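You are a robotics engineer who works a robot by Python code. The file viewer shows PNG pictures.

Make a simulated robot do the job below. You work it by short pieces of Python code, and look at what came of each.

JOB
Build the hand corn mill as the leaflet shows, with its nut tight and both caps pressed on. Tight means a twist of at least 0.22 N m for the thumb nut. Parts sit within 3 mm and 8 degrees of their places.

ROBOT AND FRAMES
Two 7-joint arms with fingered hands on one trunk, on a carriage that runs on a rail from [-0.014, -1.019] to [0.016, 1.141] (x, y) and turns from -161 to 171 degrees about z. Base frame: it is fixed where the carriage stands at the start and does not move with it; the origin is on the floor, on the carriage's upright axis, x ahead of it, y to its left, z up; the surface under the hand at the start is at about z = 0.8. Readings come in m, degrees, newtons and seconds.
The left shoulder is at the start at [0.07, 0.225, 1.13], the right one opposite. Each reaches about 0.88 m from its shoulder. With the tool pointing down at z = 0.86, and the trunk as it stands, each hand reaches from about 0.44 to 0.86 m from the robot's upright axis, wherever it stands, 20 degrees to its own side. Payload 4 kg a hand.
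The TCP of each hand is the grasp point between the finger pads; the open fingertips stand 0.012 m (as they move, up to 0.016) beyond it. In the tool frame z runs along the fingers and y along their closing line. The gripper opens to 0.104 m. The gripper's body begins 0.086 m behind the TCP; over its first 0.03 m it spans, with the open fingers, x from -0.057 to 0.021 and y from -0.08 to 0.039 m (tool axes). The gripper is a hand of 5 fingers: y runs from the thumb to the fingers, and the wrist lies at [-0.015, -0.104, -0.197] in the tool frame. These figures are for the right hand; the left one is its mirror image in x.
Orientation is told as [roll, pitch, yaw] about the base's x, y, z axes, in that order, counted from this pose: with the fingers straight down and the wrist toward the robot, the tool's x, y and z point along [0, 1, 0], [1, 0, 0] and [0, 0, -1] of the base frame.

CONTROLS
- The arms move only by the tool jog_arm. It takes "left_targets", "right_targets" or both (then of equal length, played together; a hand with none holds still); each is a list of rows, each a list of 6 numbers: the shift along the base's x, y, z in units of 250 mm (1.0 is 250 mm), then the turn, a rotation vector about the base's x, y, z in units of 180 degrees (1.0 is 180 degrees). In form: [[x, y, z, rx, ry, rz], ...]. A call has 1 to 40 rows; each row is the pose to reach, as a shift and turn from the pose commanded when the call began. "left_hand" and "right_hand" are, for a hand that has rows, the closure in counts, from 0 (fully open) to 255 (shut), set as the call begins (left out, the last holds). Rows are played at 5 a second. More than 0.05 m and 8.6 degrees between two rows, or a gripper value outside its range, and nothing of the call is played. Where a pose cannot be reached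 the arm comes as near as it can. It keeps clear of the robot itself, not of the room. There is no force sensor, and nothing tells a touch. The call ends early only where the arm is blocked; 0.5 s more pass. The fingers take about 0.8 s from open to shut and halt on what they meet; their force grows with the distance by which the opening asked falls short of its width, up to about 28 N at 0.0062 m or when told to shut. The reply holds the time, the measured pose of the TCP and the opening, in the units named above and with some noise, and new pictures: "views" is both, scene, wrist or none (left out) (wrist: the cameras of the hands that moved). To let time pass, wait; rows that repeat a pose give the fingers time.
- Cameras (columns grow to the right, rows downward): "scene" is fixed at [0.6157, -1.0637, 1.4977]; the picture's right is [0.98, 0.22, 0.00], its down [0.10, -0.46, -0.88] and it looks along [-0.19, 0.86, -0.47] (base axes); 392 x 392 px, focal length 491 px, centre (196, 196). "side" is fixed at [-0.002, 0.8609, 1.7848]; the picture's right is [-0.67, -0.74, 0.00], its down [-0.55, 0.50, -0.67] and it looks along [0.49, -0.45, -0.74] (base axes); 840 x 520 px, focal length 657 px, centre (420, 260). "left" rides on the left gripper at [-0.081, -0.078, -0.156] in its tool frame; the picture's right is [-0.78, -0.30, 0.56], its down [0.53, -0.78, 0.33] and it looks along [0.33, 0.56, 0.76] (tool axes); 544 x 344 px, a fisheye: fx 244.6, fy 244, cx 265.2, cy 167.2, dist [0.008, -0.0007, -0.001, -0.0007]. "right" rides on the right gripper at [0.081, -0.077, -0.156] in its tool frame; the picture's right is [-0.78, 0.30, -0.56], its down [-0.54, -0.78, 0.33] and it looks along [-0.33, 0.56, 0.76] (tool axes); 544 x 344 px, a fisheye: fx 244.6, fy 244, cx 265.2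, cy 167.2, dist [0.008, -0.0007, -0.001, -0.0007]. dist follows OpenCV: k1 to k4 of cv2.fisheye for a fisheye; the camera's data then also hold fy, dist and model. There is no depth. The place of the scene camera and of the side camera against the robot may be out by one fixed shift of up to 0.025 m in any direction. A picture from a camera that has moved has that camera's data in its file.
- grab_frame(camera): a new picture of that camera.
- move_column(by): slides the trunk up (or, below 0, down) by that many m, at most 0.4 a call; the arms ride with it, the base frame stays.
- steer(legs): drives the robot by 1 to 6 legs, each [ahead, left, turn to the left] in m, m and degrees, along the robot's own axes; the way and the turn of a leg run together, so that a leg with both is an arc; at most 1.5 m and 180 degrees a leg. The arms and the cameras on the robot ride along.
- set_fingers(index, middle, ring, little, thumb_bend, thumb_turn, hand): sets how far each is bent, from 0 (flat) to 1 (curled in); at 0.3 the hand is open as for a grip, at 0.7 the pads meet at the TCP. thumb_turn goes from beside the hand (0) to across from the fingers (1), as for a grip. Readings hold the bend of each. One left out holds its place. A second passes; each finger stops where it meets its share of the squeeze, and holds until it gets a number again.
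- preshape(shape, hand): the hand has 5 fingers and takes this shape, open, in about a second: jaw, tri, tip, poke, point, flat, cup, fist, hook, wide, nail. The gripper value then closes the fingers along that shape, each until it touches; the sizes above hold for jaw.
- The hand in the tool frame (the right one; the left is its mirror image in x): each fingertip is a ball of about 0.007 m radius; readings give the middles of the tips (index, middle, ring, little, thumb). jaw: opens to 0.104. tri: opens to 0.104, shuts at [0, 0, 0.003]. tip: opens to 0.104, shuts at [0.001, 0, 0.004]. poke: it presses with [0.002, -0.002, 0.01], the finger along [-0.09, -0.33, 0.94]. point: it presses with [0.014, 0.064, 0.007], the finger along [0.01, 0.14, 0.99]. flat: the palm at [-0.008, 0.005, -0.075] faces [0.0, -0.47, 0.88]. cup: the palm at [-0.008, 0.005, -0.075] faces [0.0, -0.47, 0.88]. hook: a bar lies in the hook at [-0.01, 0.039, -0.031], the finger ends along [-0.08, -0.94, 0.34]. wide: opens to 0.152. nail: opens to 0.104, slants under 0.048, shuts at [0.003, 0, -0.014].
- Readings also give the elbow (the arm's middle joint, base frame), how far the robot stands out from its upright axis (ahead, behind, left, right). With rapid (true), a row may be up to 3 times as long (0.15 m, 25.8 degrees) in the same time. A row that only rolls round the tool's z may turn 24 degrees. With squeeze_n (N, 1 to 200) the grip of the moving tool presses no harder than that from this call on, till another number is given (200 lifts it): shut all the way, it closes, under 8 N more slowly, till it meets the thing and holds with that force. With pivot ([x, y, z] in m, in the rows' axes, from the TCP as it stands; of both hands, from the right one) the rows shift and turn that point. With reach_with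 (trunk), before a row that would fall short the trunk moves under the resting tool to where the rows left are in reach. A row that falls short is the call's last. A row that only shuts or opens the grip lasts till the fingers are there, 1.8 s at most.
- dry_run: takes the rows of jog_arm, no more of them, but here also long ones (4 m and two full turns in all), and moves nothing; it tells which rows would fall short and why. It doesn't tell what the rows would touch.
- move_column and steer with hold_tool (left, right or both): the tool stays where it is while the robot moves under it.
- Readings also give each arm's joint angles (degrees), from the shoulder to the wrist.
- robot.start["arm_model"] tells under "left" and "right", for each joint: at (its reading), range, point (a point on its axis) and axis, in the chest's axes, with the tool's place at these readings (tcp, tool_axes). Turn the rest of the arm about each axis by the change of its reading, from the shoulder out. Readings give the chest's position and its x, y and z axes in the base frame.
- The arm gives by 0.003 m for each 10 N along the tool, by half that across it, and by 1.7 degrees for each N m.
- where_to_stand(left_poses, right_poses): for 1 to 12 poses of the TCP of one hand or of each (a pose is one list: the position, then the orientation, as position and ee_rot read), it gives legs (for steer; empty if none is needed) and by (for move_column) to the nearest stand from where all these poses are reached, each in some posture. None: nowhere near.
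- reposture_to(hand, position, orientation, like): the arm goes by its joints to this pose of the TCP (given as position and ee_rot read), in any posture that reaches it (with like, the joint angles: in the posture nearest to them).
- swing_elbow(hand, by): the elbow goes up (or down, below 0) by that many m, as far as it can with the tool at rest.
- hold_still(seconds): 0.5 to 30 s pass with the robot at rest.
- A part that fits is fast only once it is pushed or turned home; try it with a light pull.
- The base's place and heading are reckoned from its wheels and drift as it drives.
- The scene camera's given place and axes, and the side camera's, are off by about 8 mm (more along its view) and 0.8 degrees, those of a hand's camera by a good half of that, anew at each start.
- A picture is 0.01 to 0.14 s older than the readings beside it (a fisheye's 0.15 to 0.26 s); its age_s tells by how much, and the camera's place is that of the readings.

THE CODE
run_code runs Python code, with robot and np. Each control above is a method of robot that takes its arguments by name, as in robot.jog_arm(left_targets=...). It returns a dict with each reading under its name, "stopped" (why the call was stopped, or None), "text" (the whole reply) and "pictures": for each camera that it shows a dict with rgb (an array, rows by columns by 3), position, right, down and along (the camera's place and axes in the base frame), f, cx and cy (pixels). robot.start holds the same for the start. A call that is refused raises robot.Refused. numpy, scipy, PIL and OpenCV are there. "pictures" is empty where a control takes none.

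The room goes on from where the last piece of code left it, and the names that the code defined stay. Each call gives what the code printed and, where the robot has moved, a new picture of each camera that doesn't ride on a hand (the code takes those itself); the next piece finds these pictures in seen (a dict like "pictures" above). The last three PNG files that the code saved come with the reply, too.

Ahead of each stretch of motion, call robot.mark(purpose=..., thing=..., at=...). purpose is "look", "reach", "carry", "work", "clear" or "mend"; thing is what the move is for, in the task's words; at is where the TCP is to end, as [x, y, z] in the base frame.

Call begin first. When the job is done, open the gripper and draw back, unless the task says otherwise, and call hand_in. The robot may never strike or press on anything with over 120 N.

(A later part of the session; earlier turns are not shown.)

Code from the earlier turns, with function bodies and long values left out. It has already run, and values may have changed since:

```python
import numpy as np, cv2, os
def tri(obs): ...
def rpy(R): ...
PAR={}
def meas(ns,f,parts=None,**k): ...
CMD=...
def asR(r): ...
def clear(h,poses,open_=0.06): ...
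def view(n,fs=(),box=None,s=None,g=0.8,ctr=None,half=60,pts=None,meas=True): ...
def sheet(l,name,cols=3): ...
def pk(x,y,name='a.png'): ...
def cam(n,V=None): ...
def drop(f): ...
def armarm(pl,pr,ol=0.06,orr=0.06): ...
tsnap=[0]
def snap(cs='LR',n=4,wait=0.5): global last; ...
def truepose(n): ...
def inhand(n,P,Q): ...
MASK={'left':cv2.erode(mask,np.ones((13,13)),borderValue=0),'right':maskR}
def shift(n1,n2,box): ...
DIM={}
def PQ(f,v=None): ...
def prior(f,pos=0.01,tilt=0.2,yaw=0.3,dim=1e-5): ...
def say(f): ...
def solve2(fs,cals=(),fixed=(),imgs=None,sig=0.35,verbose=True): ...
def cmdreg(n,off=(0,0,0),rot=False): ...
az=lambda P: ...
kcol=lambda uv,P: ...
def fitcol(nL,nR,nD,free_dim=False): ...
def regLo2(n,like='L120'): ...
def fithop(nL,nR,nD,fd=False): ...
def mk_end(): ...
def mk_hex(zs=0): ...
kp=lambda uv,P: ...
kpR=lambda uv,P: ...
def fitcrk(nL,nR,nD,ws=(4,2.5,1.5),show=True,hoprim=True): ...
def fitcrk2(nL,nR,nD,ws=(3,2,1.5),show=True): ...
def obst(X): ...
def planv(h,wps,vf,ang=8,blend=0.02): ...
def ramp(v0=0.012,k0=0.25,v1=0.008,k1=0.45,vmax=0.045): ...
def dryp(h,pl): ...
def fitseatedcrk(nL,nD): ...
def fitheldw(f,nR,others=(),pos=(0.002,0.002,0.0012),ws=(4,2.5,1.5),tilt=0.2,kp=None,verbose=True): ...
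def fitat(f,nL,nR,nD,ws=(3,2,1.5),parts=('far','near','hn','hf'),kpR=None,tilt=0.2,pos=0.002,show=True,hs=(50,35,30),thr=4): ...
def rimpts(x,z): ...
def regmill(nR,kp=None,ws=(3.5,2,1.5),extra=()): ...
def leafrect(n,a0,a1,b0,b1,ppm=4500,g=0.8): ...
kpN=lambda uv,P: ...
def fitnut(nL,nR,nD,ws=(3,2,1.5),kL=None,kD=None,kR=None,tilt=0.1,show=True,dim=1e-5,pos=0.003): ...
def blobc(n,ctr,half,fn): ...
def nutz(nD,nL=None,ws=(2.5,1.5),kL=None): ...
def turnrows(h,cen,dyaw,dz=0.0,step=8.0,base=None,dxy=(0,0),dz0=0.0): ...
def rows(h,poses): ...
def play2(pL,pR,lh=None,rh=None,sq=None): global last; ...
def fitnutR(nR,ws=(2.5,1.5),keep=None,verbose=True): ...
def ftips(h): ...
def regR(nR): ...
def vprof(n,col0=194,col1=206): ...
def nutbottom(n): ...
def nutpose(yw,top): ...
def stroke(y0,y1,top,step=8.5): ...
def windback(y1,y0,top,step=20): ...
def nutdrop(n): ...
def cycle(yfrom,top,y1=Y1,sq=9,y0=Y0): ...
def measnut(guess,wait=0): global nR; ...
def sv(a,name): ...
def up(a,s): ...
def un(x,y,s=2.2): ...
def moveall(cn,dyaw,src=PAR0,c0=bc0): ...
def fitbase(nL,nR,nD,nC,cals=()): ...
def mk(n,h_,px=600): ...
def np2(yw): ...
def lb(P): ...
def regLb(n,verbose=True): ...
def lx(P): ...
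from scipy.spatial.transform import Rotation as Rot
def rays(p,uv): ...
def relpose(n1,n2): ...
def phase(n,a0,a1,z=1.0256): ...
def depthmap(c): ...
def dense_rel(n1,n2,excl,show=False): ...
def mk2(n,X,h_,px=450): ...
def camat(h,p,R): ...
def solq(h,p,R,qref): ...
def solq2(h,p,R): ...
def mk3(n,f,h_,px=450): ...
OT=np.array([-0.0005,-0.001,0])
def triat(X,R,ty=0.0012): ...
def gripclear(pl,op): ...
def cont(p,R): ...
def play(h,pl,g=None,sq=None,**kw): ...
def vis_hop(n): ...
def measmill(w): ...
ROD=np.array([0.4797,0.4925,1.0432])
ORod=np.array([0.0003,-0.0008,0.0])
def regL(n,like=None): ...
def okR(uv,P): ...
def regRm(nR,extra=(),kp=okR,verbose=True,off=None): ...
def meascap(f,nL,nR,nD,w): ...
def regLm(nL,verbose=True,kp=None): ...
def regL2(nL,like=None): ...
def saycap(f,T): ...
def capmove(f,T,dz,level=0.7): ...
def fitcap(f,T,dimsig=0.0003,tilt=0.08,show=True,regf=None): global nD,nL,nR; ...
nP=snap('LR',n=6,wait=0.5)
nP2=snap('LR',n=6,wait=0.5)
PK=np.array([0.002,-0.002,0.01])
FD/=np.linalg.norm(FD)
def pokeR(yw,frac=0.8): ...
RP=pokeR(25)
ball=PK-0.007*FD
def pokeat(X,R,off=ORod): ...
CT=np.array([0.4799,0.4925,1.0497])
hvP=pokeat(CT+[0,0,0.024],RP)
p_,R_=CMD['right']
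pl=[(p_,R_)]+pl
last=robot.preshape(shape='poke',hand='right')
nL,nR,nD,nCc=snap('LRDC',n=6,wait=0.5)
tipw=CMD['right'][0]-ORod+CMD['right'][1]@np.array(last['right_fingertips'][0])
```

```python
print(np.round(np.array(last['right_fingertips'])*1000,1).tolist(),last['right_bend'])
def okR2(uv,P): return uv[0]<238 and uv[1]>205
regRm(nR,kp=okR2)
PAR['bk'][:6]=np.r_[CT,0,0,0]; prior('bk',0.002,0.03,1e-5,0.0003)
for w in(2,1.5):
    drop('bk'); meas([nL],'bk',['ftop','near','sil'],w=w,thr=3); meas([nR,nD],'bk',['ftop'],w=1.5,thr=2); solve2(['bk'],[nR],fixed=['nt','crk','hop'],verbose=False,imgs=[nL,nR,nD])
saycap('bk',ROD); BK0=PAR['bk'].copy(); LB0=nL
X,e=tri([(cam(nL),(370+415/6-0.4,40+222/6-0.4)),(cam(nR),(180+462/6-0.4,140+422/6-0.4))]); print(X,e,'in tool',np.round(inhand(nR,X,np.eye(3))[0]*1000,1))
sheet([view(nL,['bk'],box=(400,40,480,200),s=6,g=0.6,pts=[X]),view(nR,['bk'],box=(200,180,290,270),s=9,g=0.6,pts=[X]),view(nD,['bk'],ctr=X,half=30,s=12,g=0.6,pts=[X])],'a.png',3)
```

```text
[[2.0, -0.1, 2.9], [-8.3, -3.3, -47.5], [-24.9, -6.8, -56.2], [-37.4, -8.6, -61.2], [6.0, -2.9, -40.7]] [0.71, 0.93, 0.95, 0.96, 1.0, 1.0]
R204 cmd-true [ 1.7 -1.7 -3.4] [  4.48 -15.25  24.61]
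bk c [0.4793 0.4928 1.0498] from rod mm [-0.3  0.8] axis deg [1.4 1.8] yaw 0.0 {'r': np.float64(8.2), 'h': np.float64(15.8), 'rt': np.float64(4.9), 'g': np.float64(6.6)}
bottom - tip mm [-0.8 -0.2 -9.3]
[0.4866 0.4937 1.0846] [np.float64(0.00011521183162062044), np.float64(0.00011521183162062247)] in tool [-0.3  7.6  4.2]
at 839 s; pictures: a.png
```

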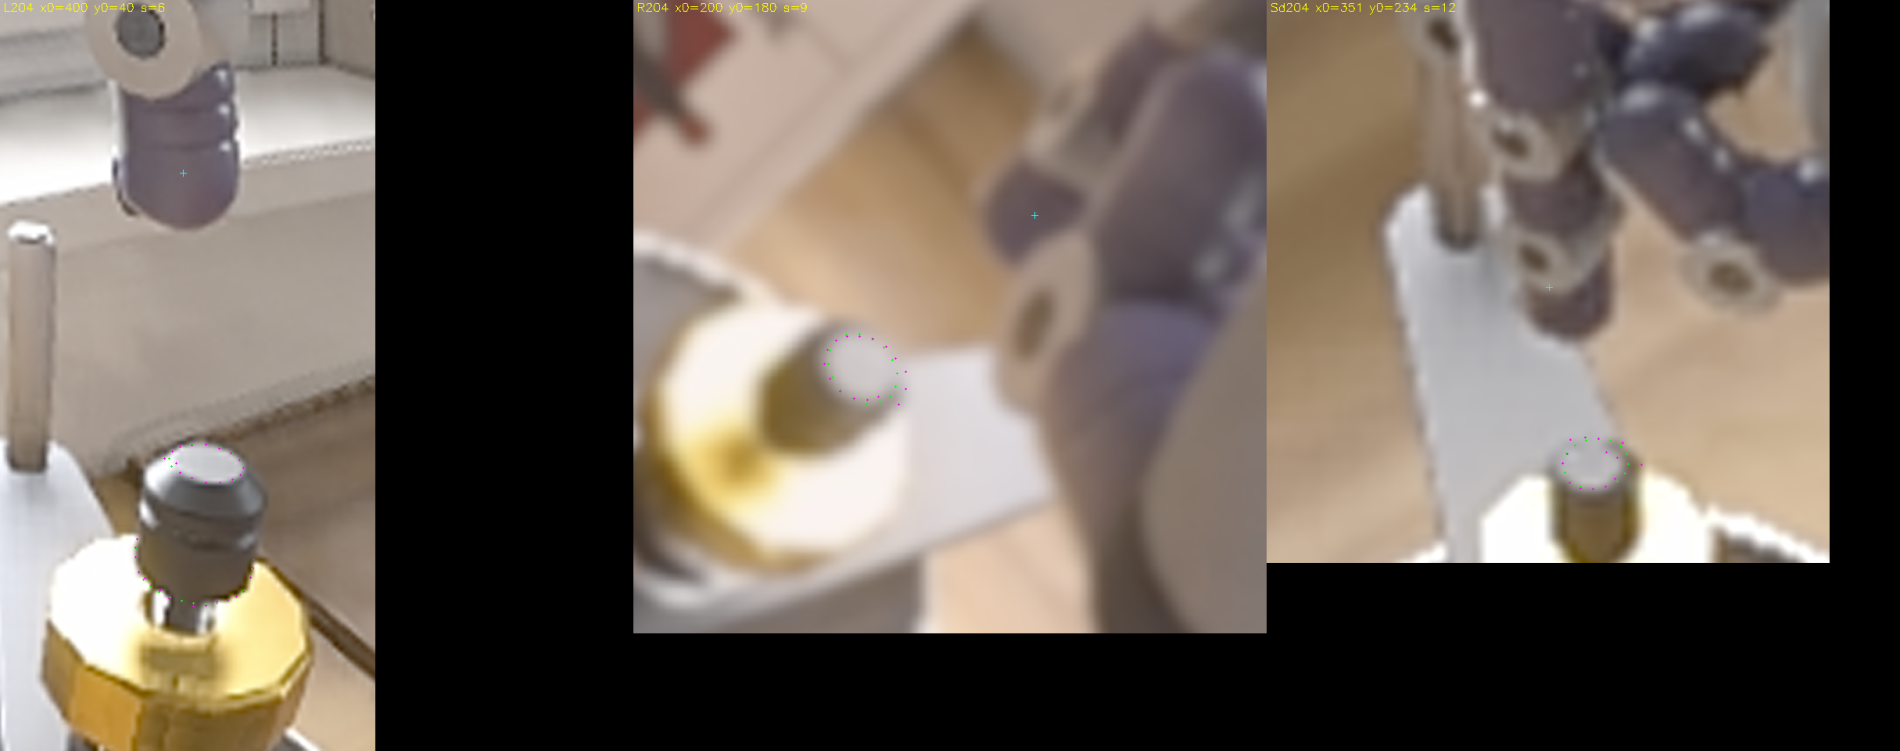

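```python
last=robot.hold_still(seconds=0.5); tsnap[0]=last['time']
print(np.round(np.array(last['right_fingertips'])*1000,1).tolist(),last['right_bend'])
nL,nR,nD,nCc=snap('LRDC',n=6,wait=0); regL2(nL); regRm(nR,kp=okR2)
p,R=truepose(nR); X=p+R@np.array(last['right_fingertips'][0]); print(X)
sheet([view(nL,[],box=(400,40,480,200),s=6,g=0.6,pts=[X]),view(nR,[],box=(200,180,290,270),s=9,g=0.6,pts=[X]),view(nD,[],ctr=X,half=30,s=12,g=0.6,pts=[X])],'a.png',3)
```

```text
[[2.4, -1.0, 3.5], [-8.3, -3.3, -47.5], [-24.9, -6.8, -56.2], [-37.0, -6.8, -62.1], [6.0, -2.9, -40.7]] [0.71, 0.93, 0.95, 0.96, 1.0, 1.0]
L205 tcp from cam [0.5371 0.6015 0.992 ] [-27.66 -23.53   3.64] minus cmd mm [ 1.7 -2.3 -1.7]
R205 tcp from cam [0.4824 0.4884 1.0832] [  4.35 -15.28  24.52] minus cmd mm [ 2.  -0.2 -0.5]
L205 moved [ 0.03  0.19  0.12  0.81  0.58 -0.25] 5
R205 cmd-true [ 0.5 -1.5 -1.4] [  4.45 -15.3   24.63]
[0.4787 0.4924 1.0817]
at 840 s; pictures: scene, side, a.png
```

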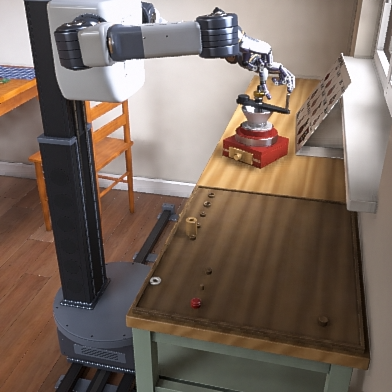

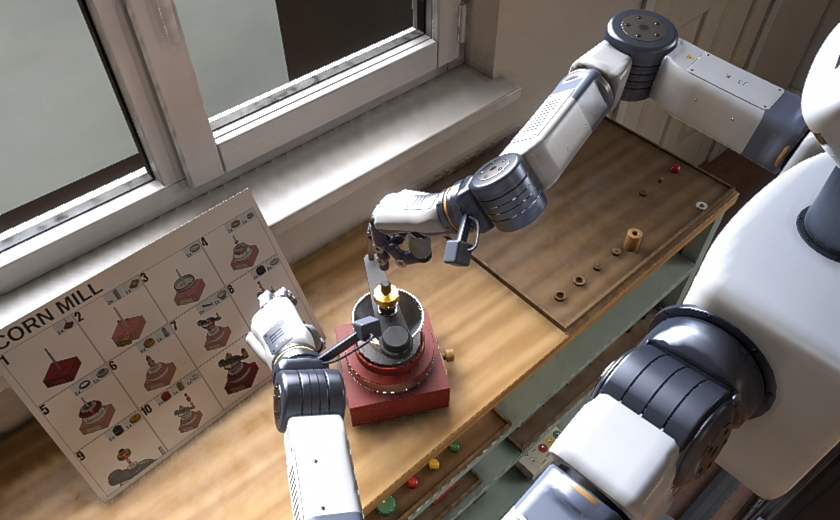

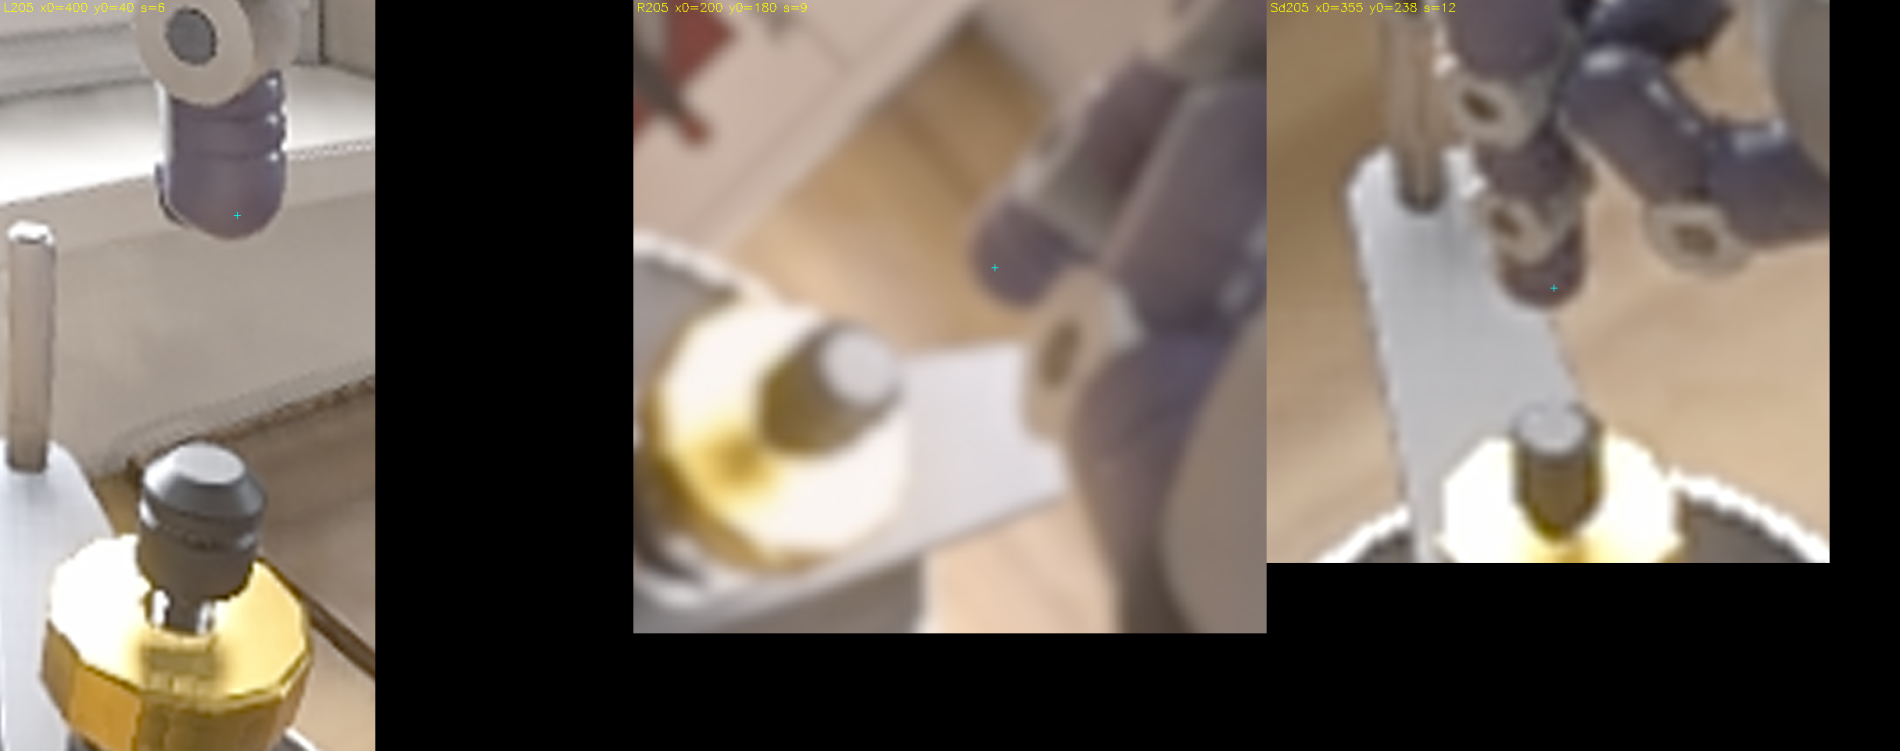

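```python
X,e=tri([(cam(nL),(400+228/6-0.4,40+183/6-0.4)),(cam(nR),(200+(1022-633)/9-0.4,180+255/9-0.4))]); print(X,e,'in tool',np.round(inhand(nR,X,np.eye(3))[0]*1000,1))
BALL=inhand(nR,X,np.eye(3))[0]
CT=np.array([0.4797,0.4926,1.0498]); d=CT+[0,0,0.0068]-X; print(np.round(d*1000,1))
p_,R_=CMD['right']; touch=p_+d
robot.mark(purpose='work',thing='black cap',at=[float(x) for x in touch-[0,0,0.008]])
pl=[(touch+[0,0,dz],R_) for dz in(0.02,0.011,0.004,0.0005,-0.002,-0.0045,-0.0065,-0.008)]
if np.linalg.norm(d[:2])<0.004:
    r=play('right',pl); print(ftips('right')[0],last['right_bend'])
    nP=snap('LR',n=6,wait=0.5); regL2(nP[0]); regRm(nP[1],kp=okR2)
    print('cap low shift px',shift(LB0,nP[0],(422,130,445,143)),'nut',shift(LB0,nP[0],(408,165,466,200)))
    sheet([view(n,[],box=(398,90,478,200),s=9,g=0.6) for n in(LB0,nP[0])],'a.png',2)
```

```text
[0.475  0.5037 1.09  ] [np.float64(0.0027788141190582044), np.float64(0.0027788141190597296)] in tool [14.7  2.5 -3.2]
[  4.7 -11.1 -33.4]
at 840 s; pictures: none, as the robot has not moved
```

```python
o=[pk(228,183),pk(1022,255),pk(1543,265)]; print([(a[0] if isinstance(a[0],str) else 'cam',a[1]) for a in o])
X,e=tri([(cam(a[0]) if isinstance(a[0],str) else a[0],a[1]) for a in o]); print(X,e,'in tool',np.round(inhand(nR,X,np.eye(3))[0]*1000,1))
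```

```text
[('L205', (448.2065789473684, 78.61447368421054)), ('R205', (254.80263157894737, 215.80789473684212)), ('Sd205', (np.float64(384.0046052631579), np.float64(265.7967105263158)))]
[0.481  0.4917 1.0844] [np.float64(0.00027617529181437776), np.float64(0.0004745243192549177), np.float64(0.0004831185685045027)] in tool [1.  1.4 1.2]
at 840 s; pictures: none, as the robot has not moved
```

```python
BALL=inhand(nR,X,np.eye(3))[0]
CT=np.array([0.4797,0.4926,1.0498]); d=CT+[0,0,0.0066]-X; print(np.round(d*1000,1))
p_,R_=CMD['right']; touch=p_+d
robot.mark(purpose='work',thing='black cap',at=[float(x) for x in touch-[0,0,0.008]])
pl=[(touch+[0,0,dz],R_) for dz in(0.021,0.012,0.005,0.001,-0.002,-0.0045,-0.0065,-0.008)]
r=play('right',pl); print(ftips('right')[0],last['right_bend'])
nP=snap('LR',n=6,wait=0.5); regL2(nP[0]); regRm(nP[1],kp=okR2)
print('cap shift px',shift(LB0,nP[0],(425,142,455,168)),'nut',shift(LB0,nP[0],(408,175,466,200)))
sheet([view(n,[],box=(398,90,478,200),s=9,g=0.6) for n in(LB0,nP[0])],'a.png',2)
```

```text
[ -1.3   0.9 -28. ]
t 841.8 right pos [0.4807, 0.4889, 1.0542] err mm [ 1.6 -0.6  6.5] rot [4.6, -15.9, 24.2] open 0.0 q [93.4, -1.2, -96.6, 103.3, -141.6, 74.0, -87.4]
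[1.3, 0.7, 3.2] [0.71, 0.93, 0.95, 0.96, 1.0, 1.0]
L206 tcp from cam [0.5356 0.6032 0.9936] [-27.67 -23.59   3.67] minus cmd mm [ 0.2 -0.6 -0. ]
R206 tcp from cam [0.4809 0.4889 1.0535] [  4.65 -15.72  24.36] minus cmd mm [ 1.9 -0.5  5.8]
L206 moved [-0.86 -0.77  0.17 -0.33 -1.06  1.06] 5
R206 cmd-true [ 4.4 -0.9 -2.3] [  4.83 -15.6   24.24]
cap shift px (array([-2.49, -0.31]), 0.949) nut (array([-2.2 ,  0.06]), 0.984)
at 842 s; pictures: scene, side, a.png
```

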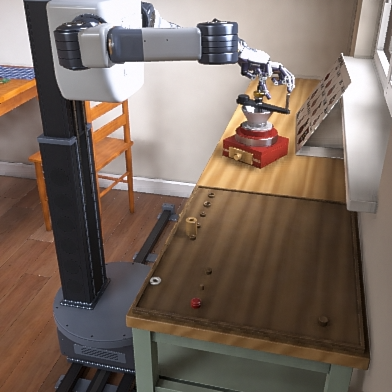

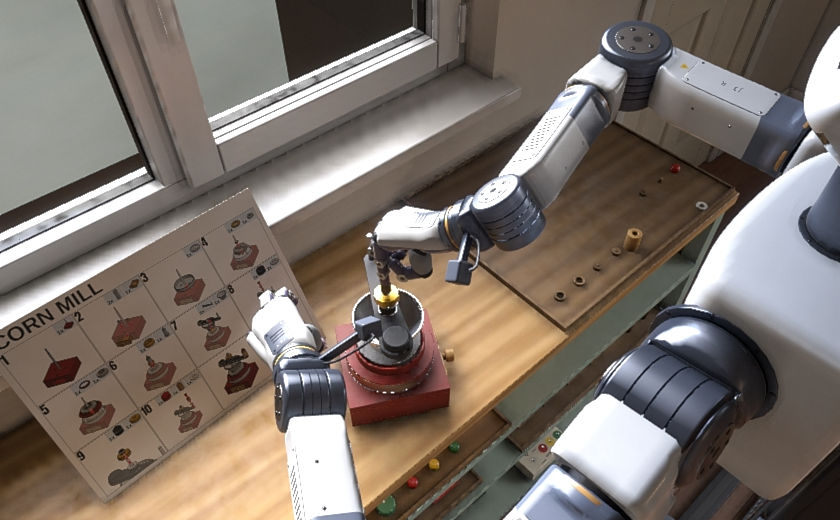

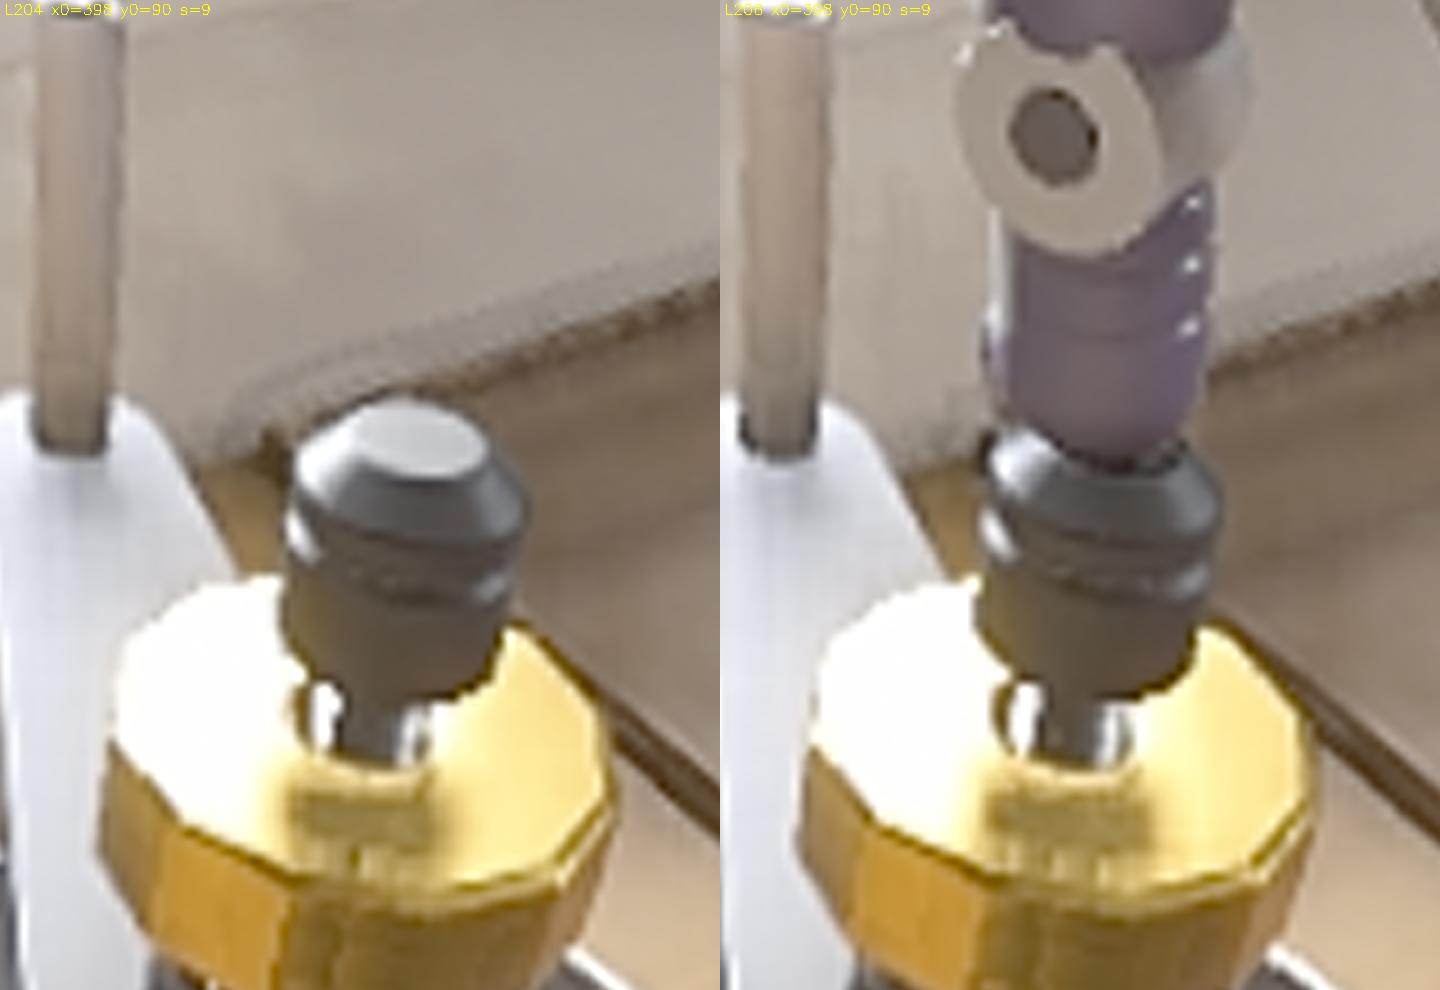

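```python
p_,R_=CMD['right']; robot.mark(purpose='work',thing='black cap',at=[float(x) for x in touch-[0,0,0.014]])
r=play('right',[(p_+np.array([0.0001,0.0,-1])*dz,R_) for dz in(0.0015,0.003,0.0045,0.006)]); print(ftips('right')[0],last['right_bend'])
nP=snap('LR',n=6,wait=0.5); regL2(nP[0])
print('cap shift px',shift('L206',nP[0],(425,142,455,168)),'nut',shift('L206',nP[0],(408,175,466,200)))
sheet([view(n,[],box=(398,90,478,200),s=9,g=0.6) for n in('L206',nP[0])],'a.png',2)
```

```text
t 843.6 right pos [0.4804, 0.4892, 1.0538] err mm [ 1.3 -0.3 12.1] rot [4.7, -16.3, 24.4] open 0.0 q [93.2, -1.1, -96.8, 103.4, -142.3, 73.8, -87.1]
[2.1, 1.8, 4.1] [0.71, 0.93, 0.95, 0.96, 1.0, 1.0]
L207 tcp from cam [0.5363 0.6015 0.9934] [-27.72 -23.76   3.65] minus cmd mm [ 0.9 -2.2 -0.2]
R207 tcp from cam [0.4806 0.4887 1.0539] [  4.71 -16.23  24.44] minus cmd mm [ 1.5 -0.8 12.2]
L207 moved [-1.45 -1.02  0.16 -0.49 -2.34  1.73] 5
cap shift px (array([-0.69,  0.03]), 0.99) nut (array([-0.7 , -0.14]), 0.989)
at 844 s; pictures: scene, side, a.png
```

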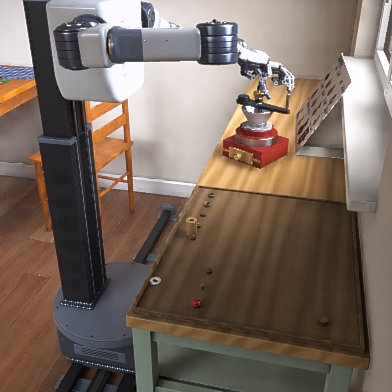

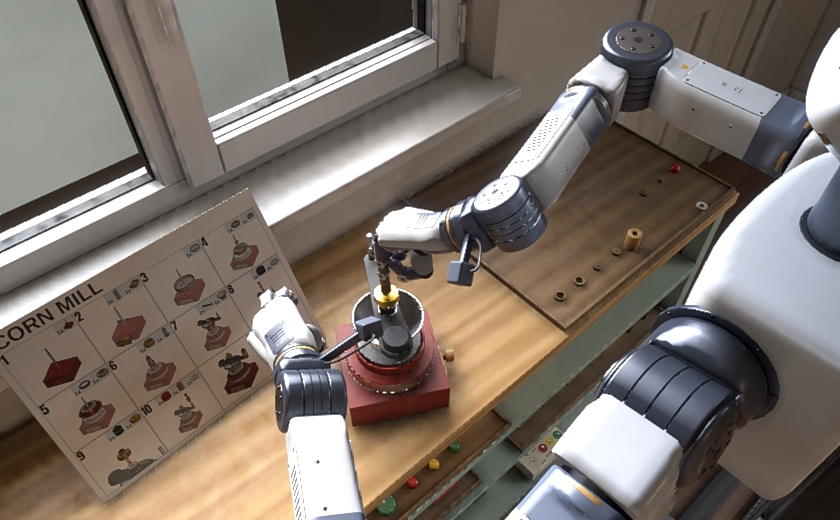

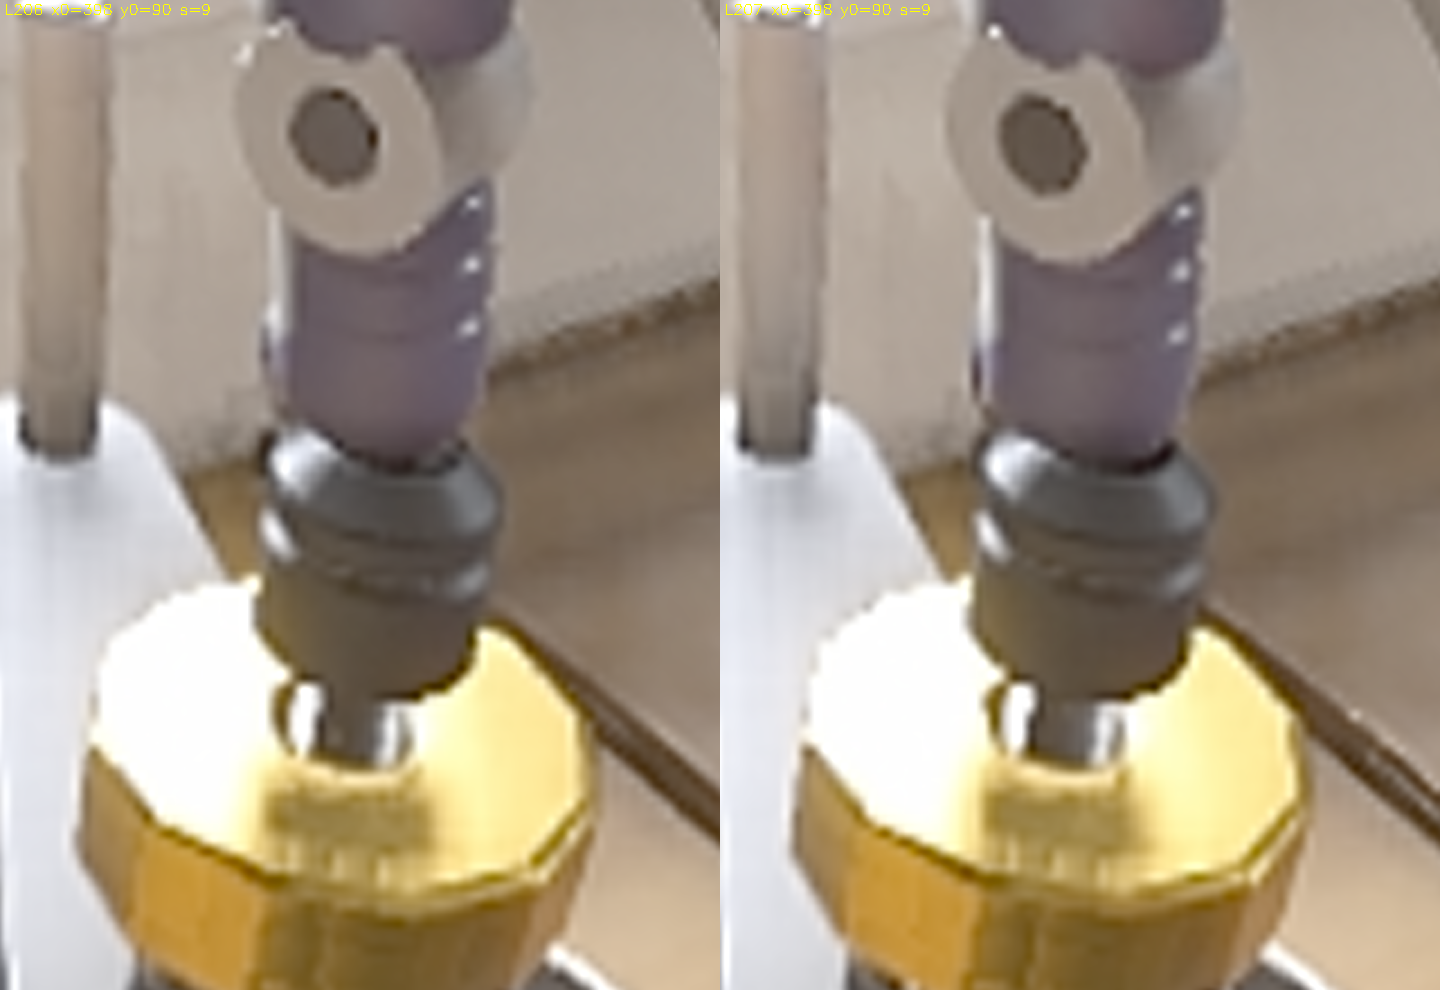

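```python
ORod=np.array([0.0003,-0.0012,-0.0005])
RN=asR([4,0,25]); pinchP=np.array([0.4797,0.4926,1.0410])-RN@np.array([0.0023,-0.0005,-0.0145])+ORod; print(pinchP)
p_,R_=CMD['right']; top_=pinchP+[0,0,0.05]
robot.mark(purpose='clear',thing='black cap',at=[float(x) for x in top_])
pl=planv('right',[(p_+[0,0,0.02],R_),(top_,RN)],ramp(0.005,0.4,0.006,0.5,0.012),ang=6,blend=0.006)
for p,R in pl: print(np.round(p,4),np.round(rpy(R),1))
print(clear('right',pl[-1:],0.06))
```

```text
[0.481  0.4904 1.0259]
[0.4791 0.4895 1.0476] [  4.3 -15.4  24.4]
[0.4791 0.4895 1.0564] [  4.3 -15.4  24.4]
[0.4795 0.4897 1.0651] [  4.2 -11.7  24.6]
[0.4803 0.4901 1.0705] [ 4.1 -5.8 24.8]
[0.481  0.4904 1.0759] [ 4.  0. 25.]
{}
at 844 s; pictures: none, as the robot has not moved
```

```python
r=play('right',pl)
last=robot.preshape(shape='nail',hand='right'); print(last['stopped'],ftips('right'))
robot.mark(purpose='reach',thing='black cap',at=[float(x) for x in pinchP])
pl=[(pinchP+[0,0,dz],RN) for dz in(0.047,0.041,0.033,0.024,0.015,0.008,0.003,0.0)]
r=play('right',pl,g=165); print(np.round(np.array(last['right_fingertips'])*1000,1).tolist())
nL,nR=snap('LR',n=6,wait=0.5); regL2(nL); regRm(nR,kp=lambda uv,P: uv[0]<262 and MASK['right'][int(uv[1]),int(uv[0])])
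print('cap top in tool',np.round(inhand(nR,CT,np.eye(3))[0]*1000,1))
sheet([view(nL,[],box=(370,70,510,210),s=6,g=0.6),view(nR,[],box=(200,150,330,280),s=6,g=0.6,pts=[CT])],'a.png',2)
```

```text
t 845.6 right pos [0.4825, 0.4911, 1.0748] err mm [ 1.5  0.7 -1.1] rot [4.2, 0.2, 25.2] open 0.0 q [96.6, -3.4, -90.2, 91.9, -118.0, 74.4, -103.2]
None [[-0.2, 55.3, 2.7], [-8.3, -3.3, -47.5], [-0.1, -57.4, 2.3]]
t 848.6 right pos [0.482, 0.492, 1.0264] err mm [1.  1.6 0.5] rot [4.2, -0.1, 25.1] open 0.0364 q [92.6, -3.9, -94.8, 92.1, -123.2, 71.3, -100.2]
[[1.8, 25.1, -14.1], [-9.6, -4.2, -47.8], [-25.0, -7.8, -55.2], [-37.4, -8.2, -61.5], [2.1, -26.0, -14.8]]
L208 tcp from cam [0.5366 0.6027 0.9918] [-27.75 -23.56   3.72] minus cmd mm [ 1.3 -1.1 -1.8]
R208 tcp from cam [0.4827 0.4901 1.0261] [ 3.95 -0.1  25.13] minus cmd mm [ 1.7 -0.3  0.2]
L208 moved [0.05 0.08 0.17 0.79 0.67 0.06] 5
R208 cmd-true [ 0.4 -2.4 -1.1] [ 4.06 -0.02 25.22]
cap top in tool [  1.8  -0.9 -22.8]
at 849 s; pictures: scene, side, a.png
```

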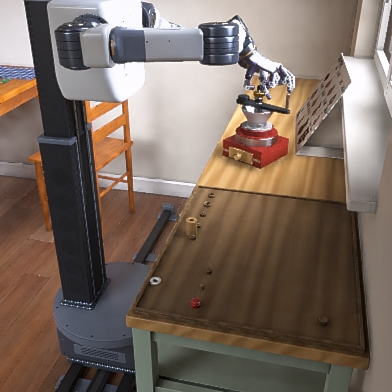

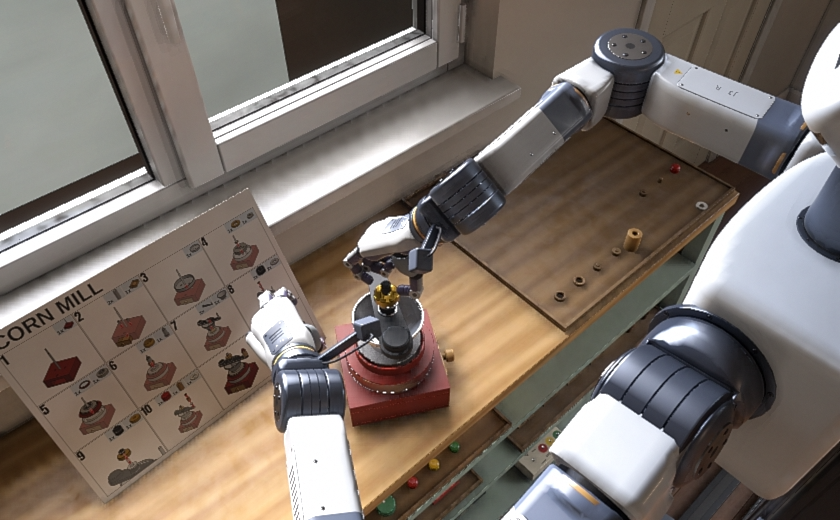

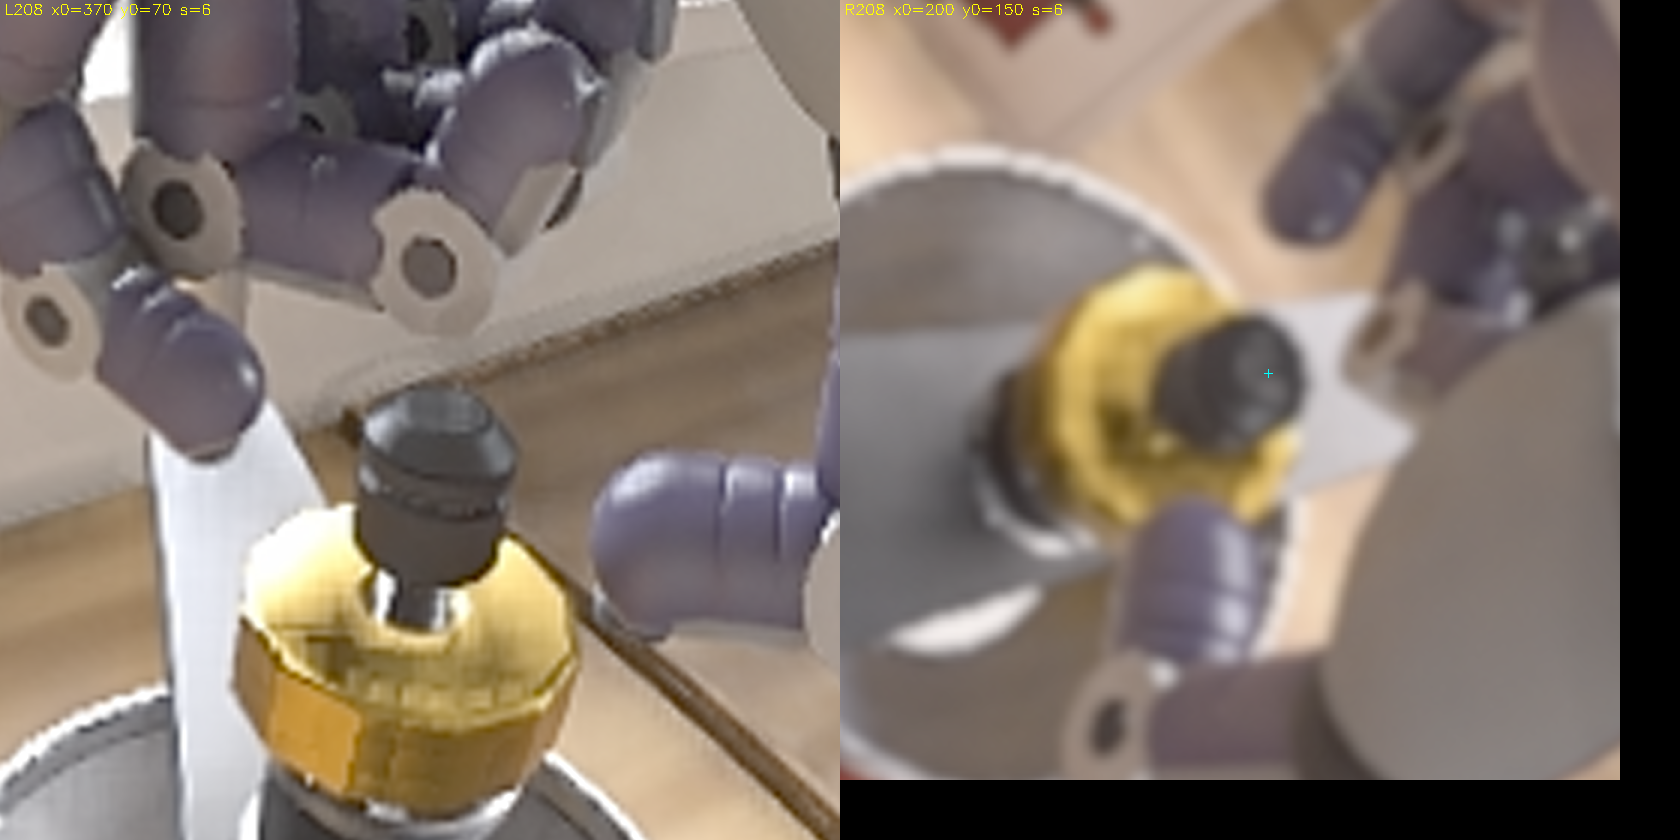

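```python
p_,R_=CMD['right']; robot.mark(purpose='work',thing='black cap',at=[float(x) for x in p_+[0,0,0.0035]])
r=play('right',[(p_+[0,0,-0.0025],R_)]*2+[(p_+[0,0,-0.0025],R_)]*5,g=255,sq=3); print(ftips('right'))
nQ=snap('L',n=6,wait=0.5)
print('open',last['right_opening'])
if 0.008<last['right_opening']<0.019:
    r=play('right',[(p_+[0,0,dz],R_) for dz in(-0.001,0.0005,0.002,0.0035)]); print(ftips('right'))
    nQ2=snap('LR',n=6,wait=0.5)
    print('cap shift px',shift(nQ[0],nQ2[0],(434,133,450,145)),'nut',shift(nQ[0],nQ2[0],(408,180,466,200)))
    sheet([view(n,[],box=(390,100,490,200),s=8,g=0.6) for n in(nQ[0],nQ2[0])],'a.png',2)
else: sheet([view(nQ[0],[],box=(390,100,490,200),s=8,g=0.6)],'a.png',2)
```

```text
t 850.9 right pos [0.483, 0.4896, 1.0222] err mm [ 2.  -0.8 -1.2] rot [4.2, -0.1, 25.1] open 0.0094 q [91.7, -3.6, -93.5, 92.3, -123.8, 72.4, -101.0]
[[4.7, 11.1, -12.6], [-9.2, -3.9, -51.3], [3.0, -15.6, -14.9]]
L209 tcp from cam [0.5366 0.6028 0.9917] [-27.75 -23.56   3.72] minus cmd mm [ 1.2 -1.  -1.9]
open 0.0095
t 852.6 right pos [0.4818, 0.4901, 1.027] err mm [ 0.8 -0.3 -2.4] rot [4.1, -0.1, 25.1] open 0.0088 q [92.1, -3.6, -93.2, 92.3, -123.3, 72.6, -101.2]
[[3.5, 11.4, -11.6], [-9.6, -3.9, -52.5], [1.9, -15.8, -14.3]]
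L210 tcp from cam [0.537  0.6027 0.9917] [-27.73 -23.55   3.7 ] minus cmd mm [ 1.6 -1.1 -1.9]
R210 tcp from cam [0.482  0.4902 1.0272] [ 4.01 -0.1  25.16] minus cmd mm [ 1.  -0.3 -2.1]
cap shift px (array([ 0.07, -0.03]), 0.816) nut (array([0.47, 0.09]), 0.955)
at 853 s; pictures: scene, side, a.png
```

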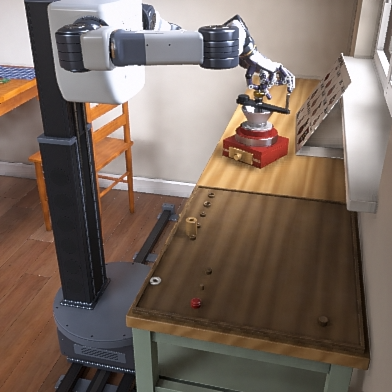

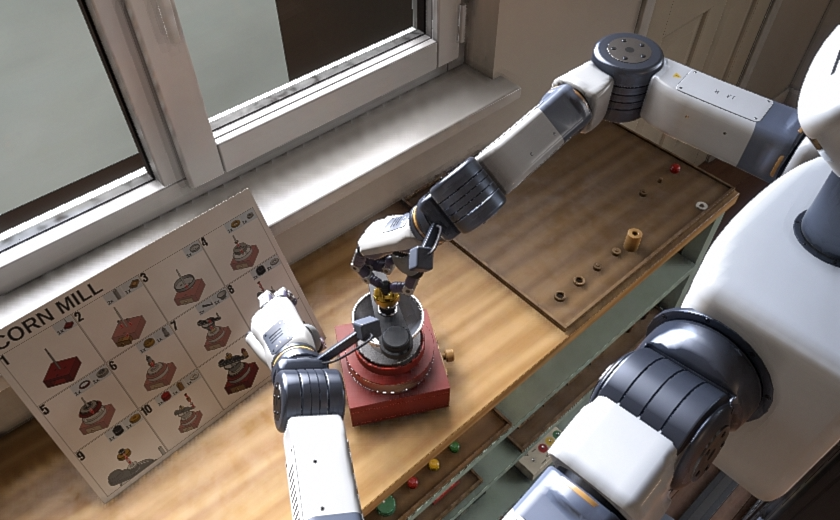

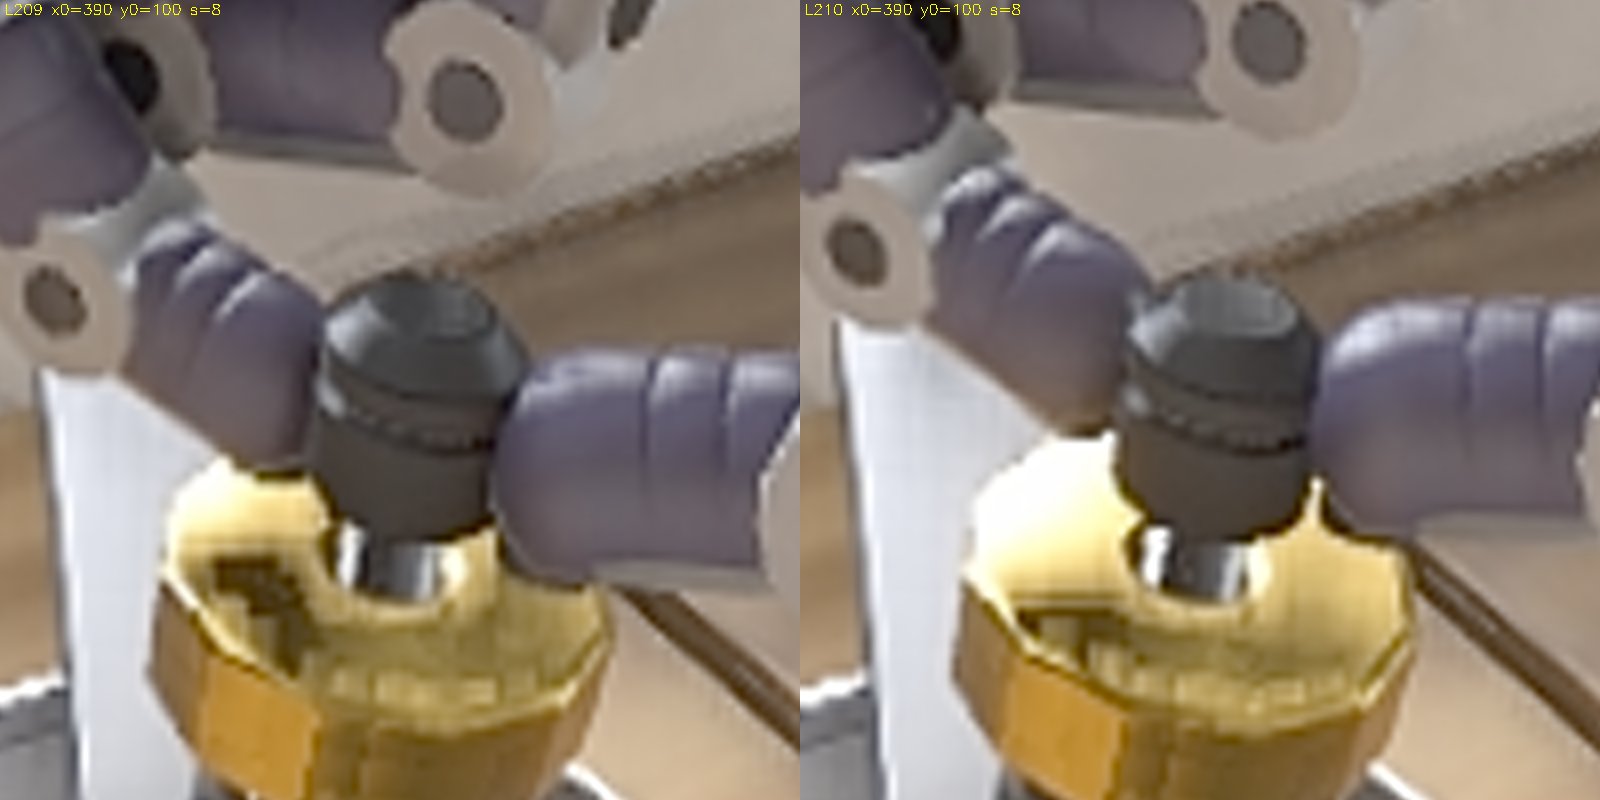

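```python
STACK=[(0.071,0.892),(0.0565,0.9731),(0.015,1.0113),(0.019,1.0269),(0.0082,1.050)]
say('ww'); print(DIM['ww'])
drop('ww'); prior('ww',0.002,0.1,1e-5,0.0005)
ns_=[n for n in ['Sd189','Sc189','R152','R158','R159','L24'] ]
sheet([view(n,['ww'],ctr=PQ('ww')[0],half=h_,s=int(560/2/h_),g=0.7,meas=False) for n,h_ in zip(ns_,(12,12,20,20,20,16))],'a.png',3)
cw_,Qw=PQ('ww'); RW=asR([-15,0,-90]); print(RW[:,2],Qw[:,2])
def wpose(R,dx=0.0007):
    c,Q=PQ('ww'); m=c-Q[:,2]*(0.0015+0.0008)+Q[:,0]*0+np.array([dx,0,0]); return m-R@np.array([0.0022,-0.0005,-0.0135])+OT
pw=wpose(RW); hw=pw-RW[:,2]*0.028; print(pw,hw)
p_,R_=CMD['right']
W=[(p_+[0,0,0.03],R_),([0.50,0.38,1.07],[2,0,20]),([0.53,0.05,1.0],[0,0,-15]),([0.48,-0.22,0.93],[-5,0,-60]),(hw+[0.03,0,0.04],RW),(hw,RW)]
pl=planv('right',W,ramp(0.006,0.35,0.008,0.45,0.045),ang=7.5,blend=0.035)
pl=[(p_,R_)]+pl
print(len(pl),clear('right',pl[3:],0.03),gripclear(pl,0.03),[int(cont(p,R)[0]) for p,R in pl[10:]])
ok=dryp('right',pl+[(pw,RW)])
```

```text
ww c [ 0.3482 -0.2569  0.8183] from rod mm [-131.5 -748.8] axis deg [14.6 -4.1] yaw -0.0 {'r': np.float64(11.4), 'ri': np.float64(5.0), 'h': np.float64(3.0)}
['r', 'ri', 'h']
[-0.2588 -0.     -0.9659] [ 0.2542 -0.0717  0.9645]
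[ 0.3422 -0.2582  0.8036] [ 0.3494 -0.2582  0.8307]
29 {'table': (0.017, 25, 23), 'rod': (0.017, 0, 14), 'stack2': (0.037, 0, 23), 'stack3': (0.022, 0, 23), 'stack4': (0.013, 0, 14)} 0.131 [24, 22, 21, 21, 21, 21, 21, 22, 25, 27, 28, 29, 30, 27, 24, 22, 24, 25, 25]
30 rows: every row is in reach
right
at 853 s; pictures: scene, side, a.png
```

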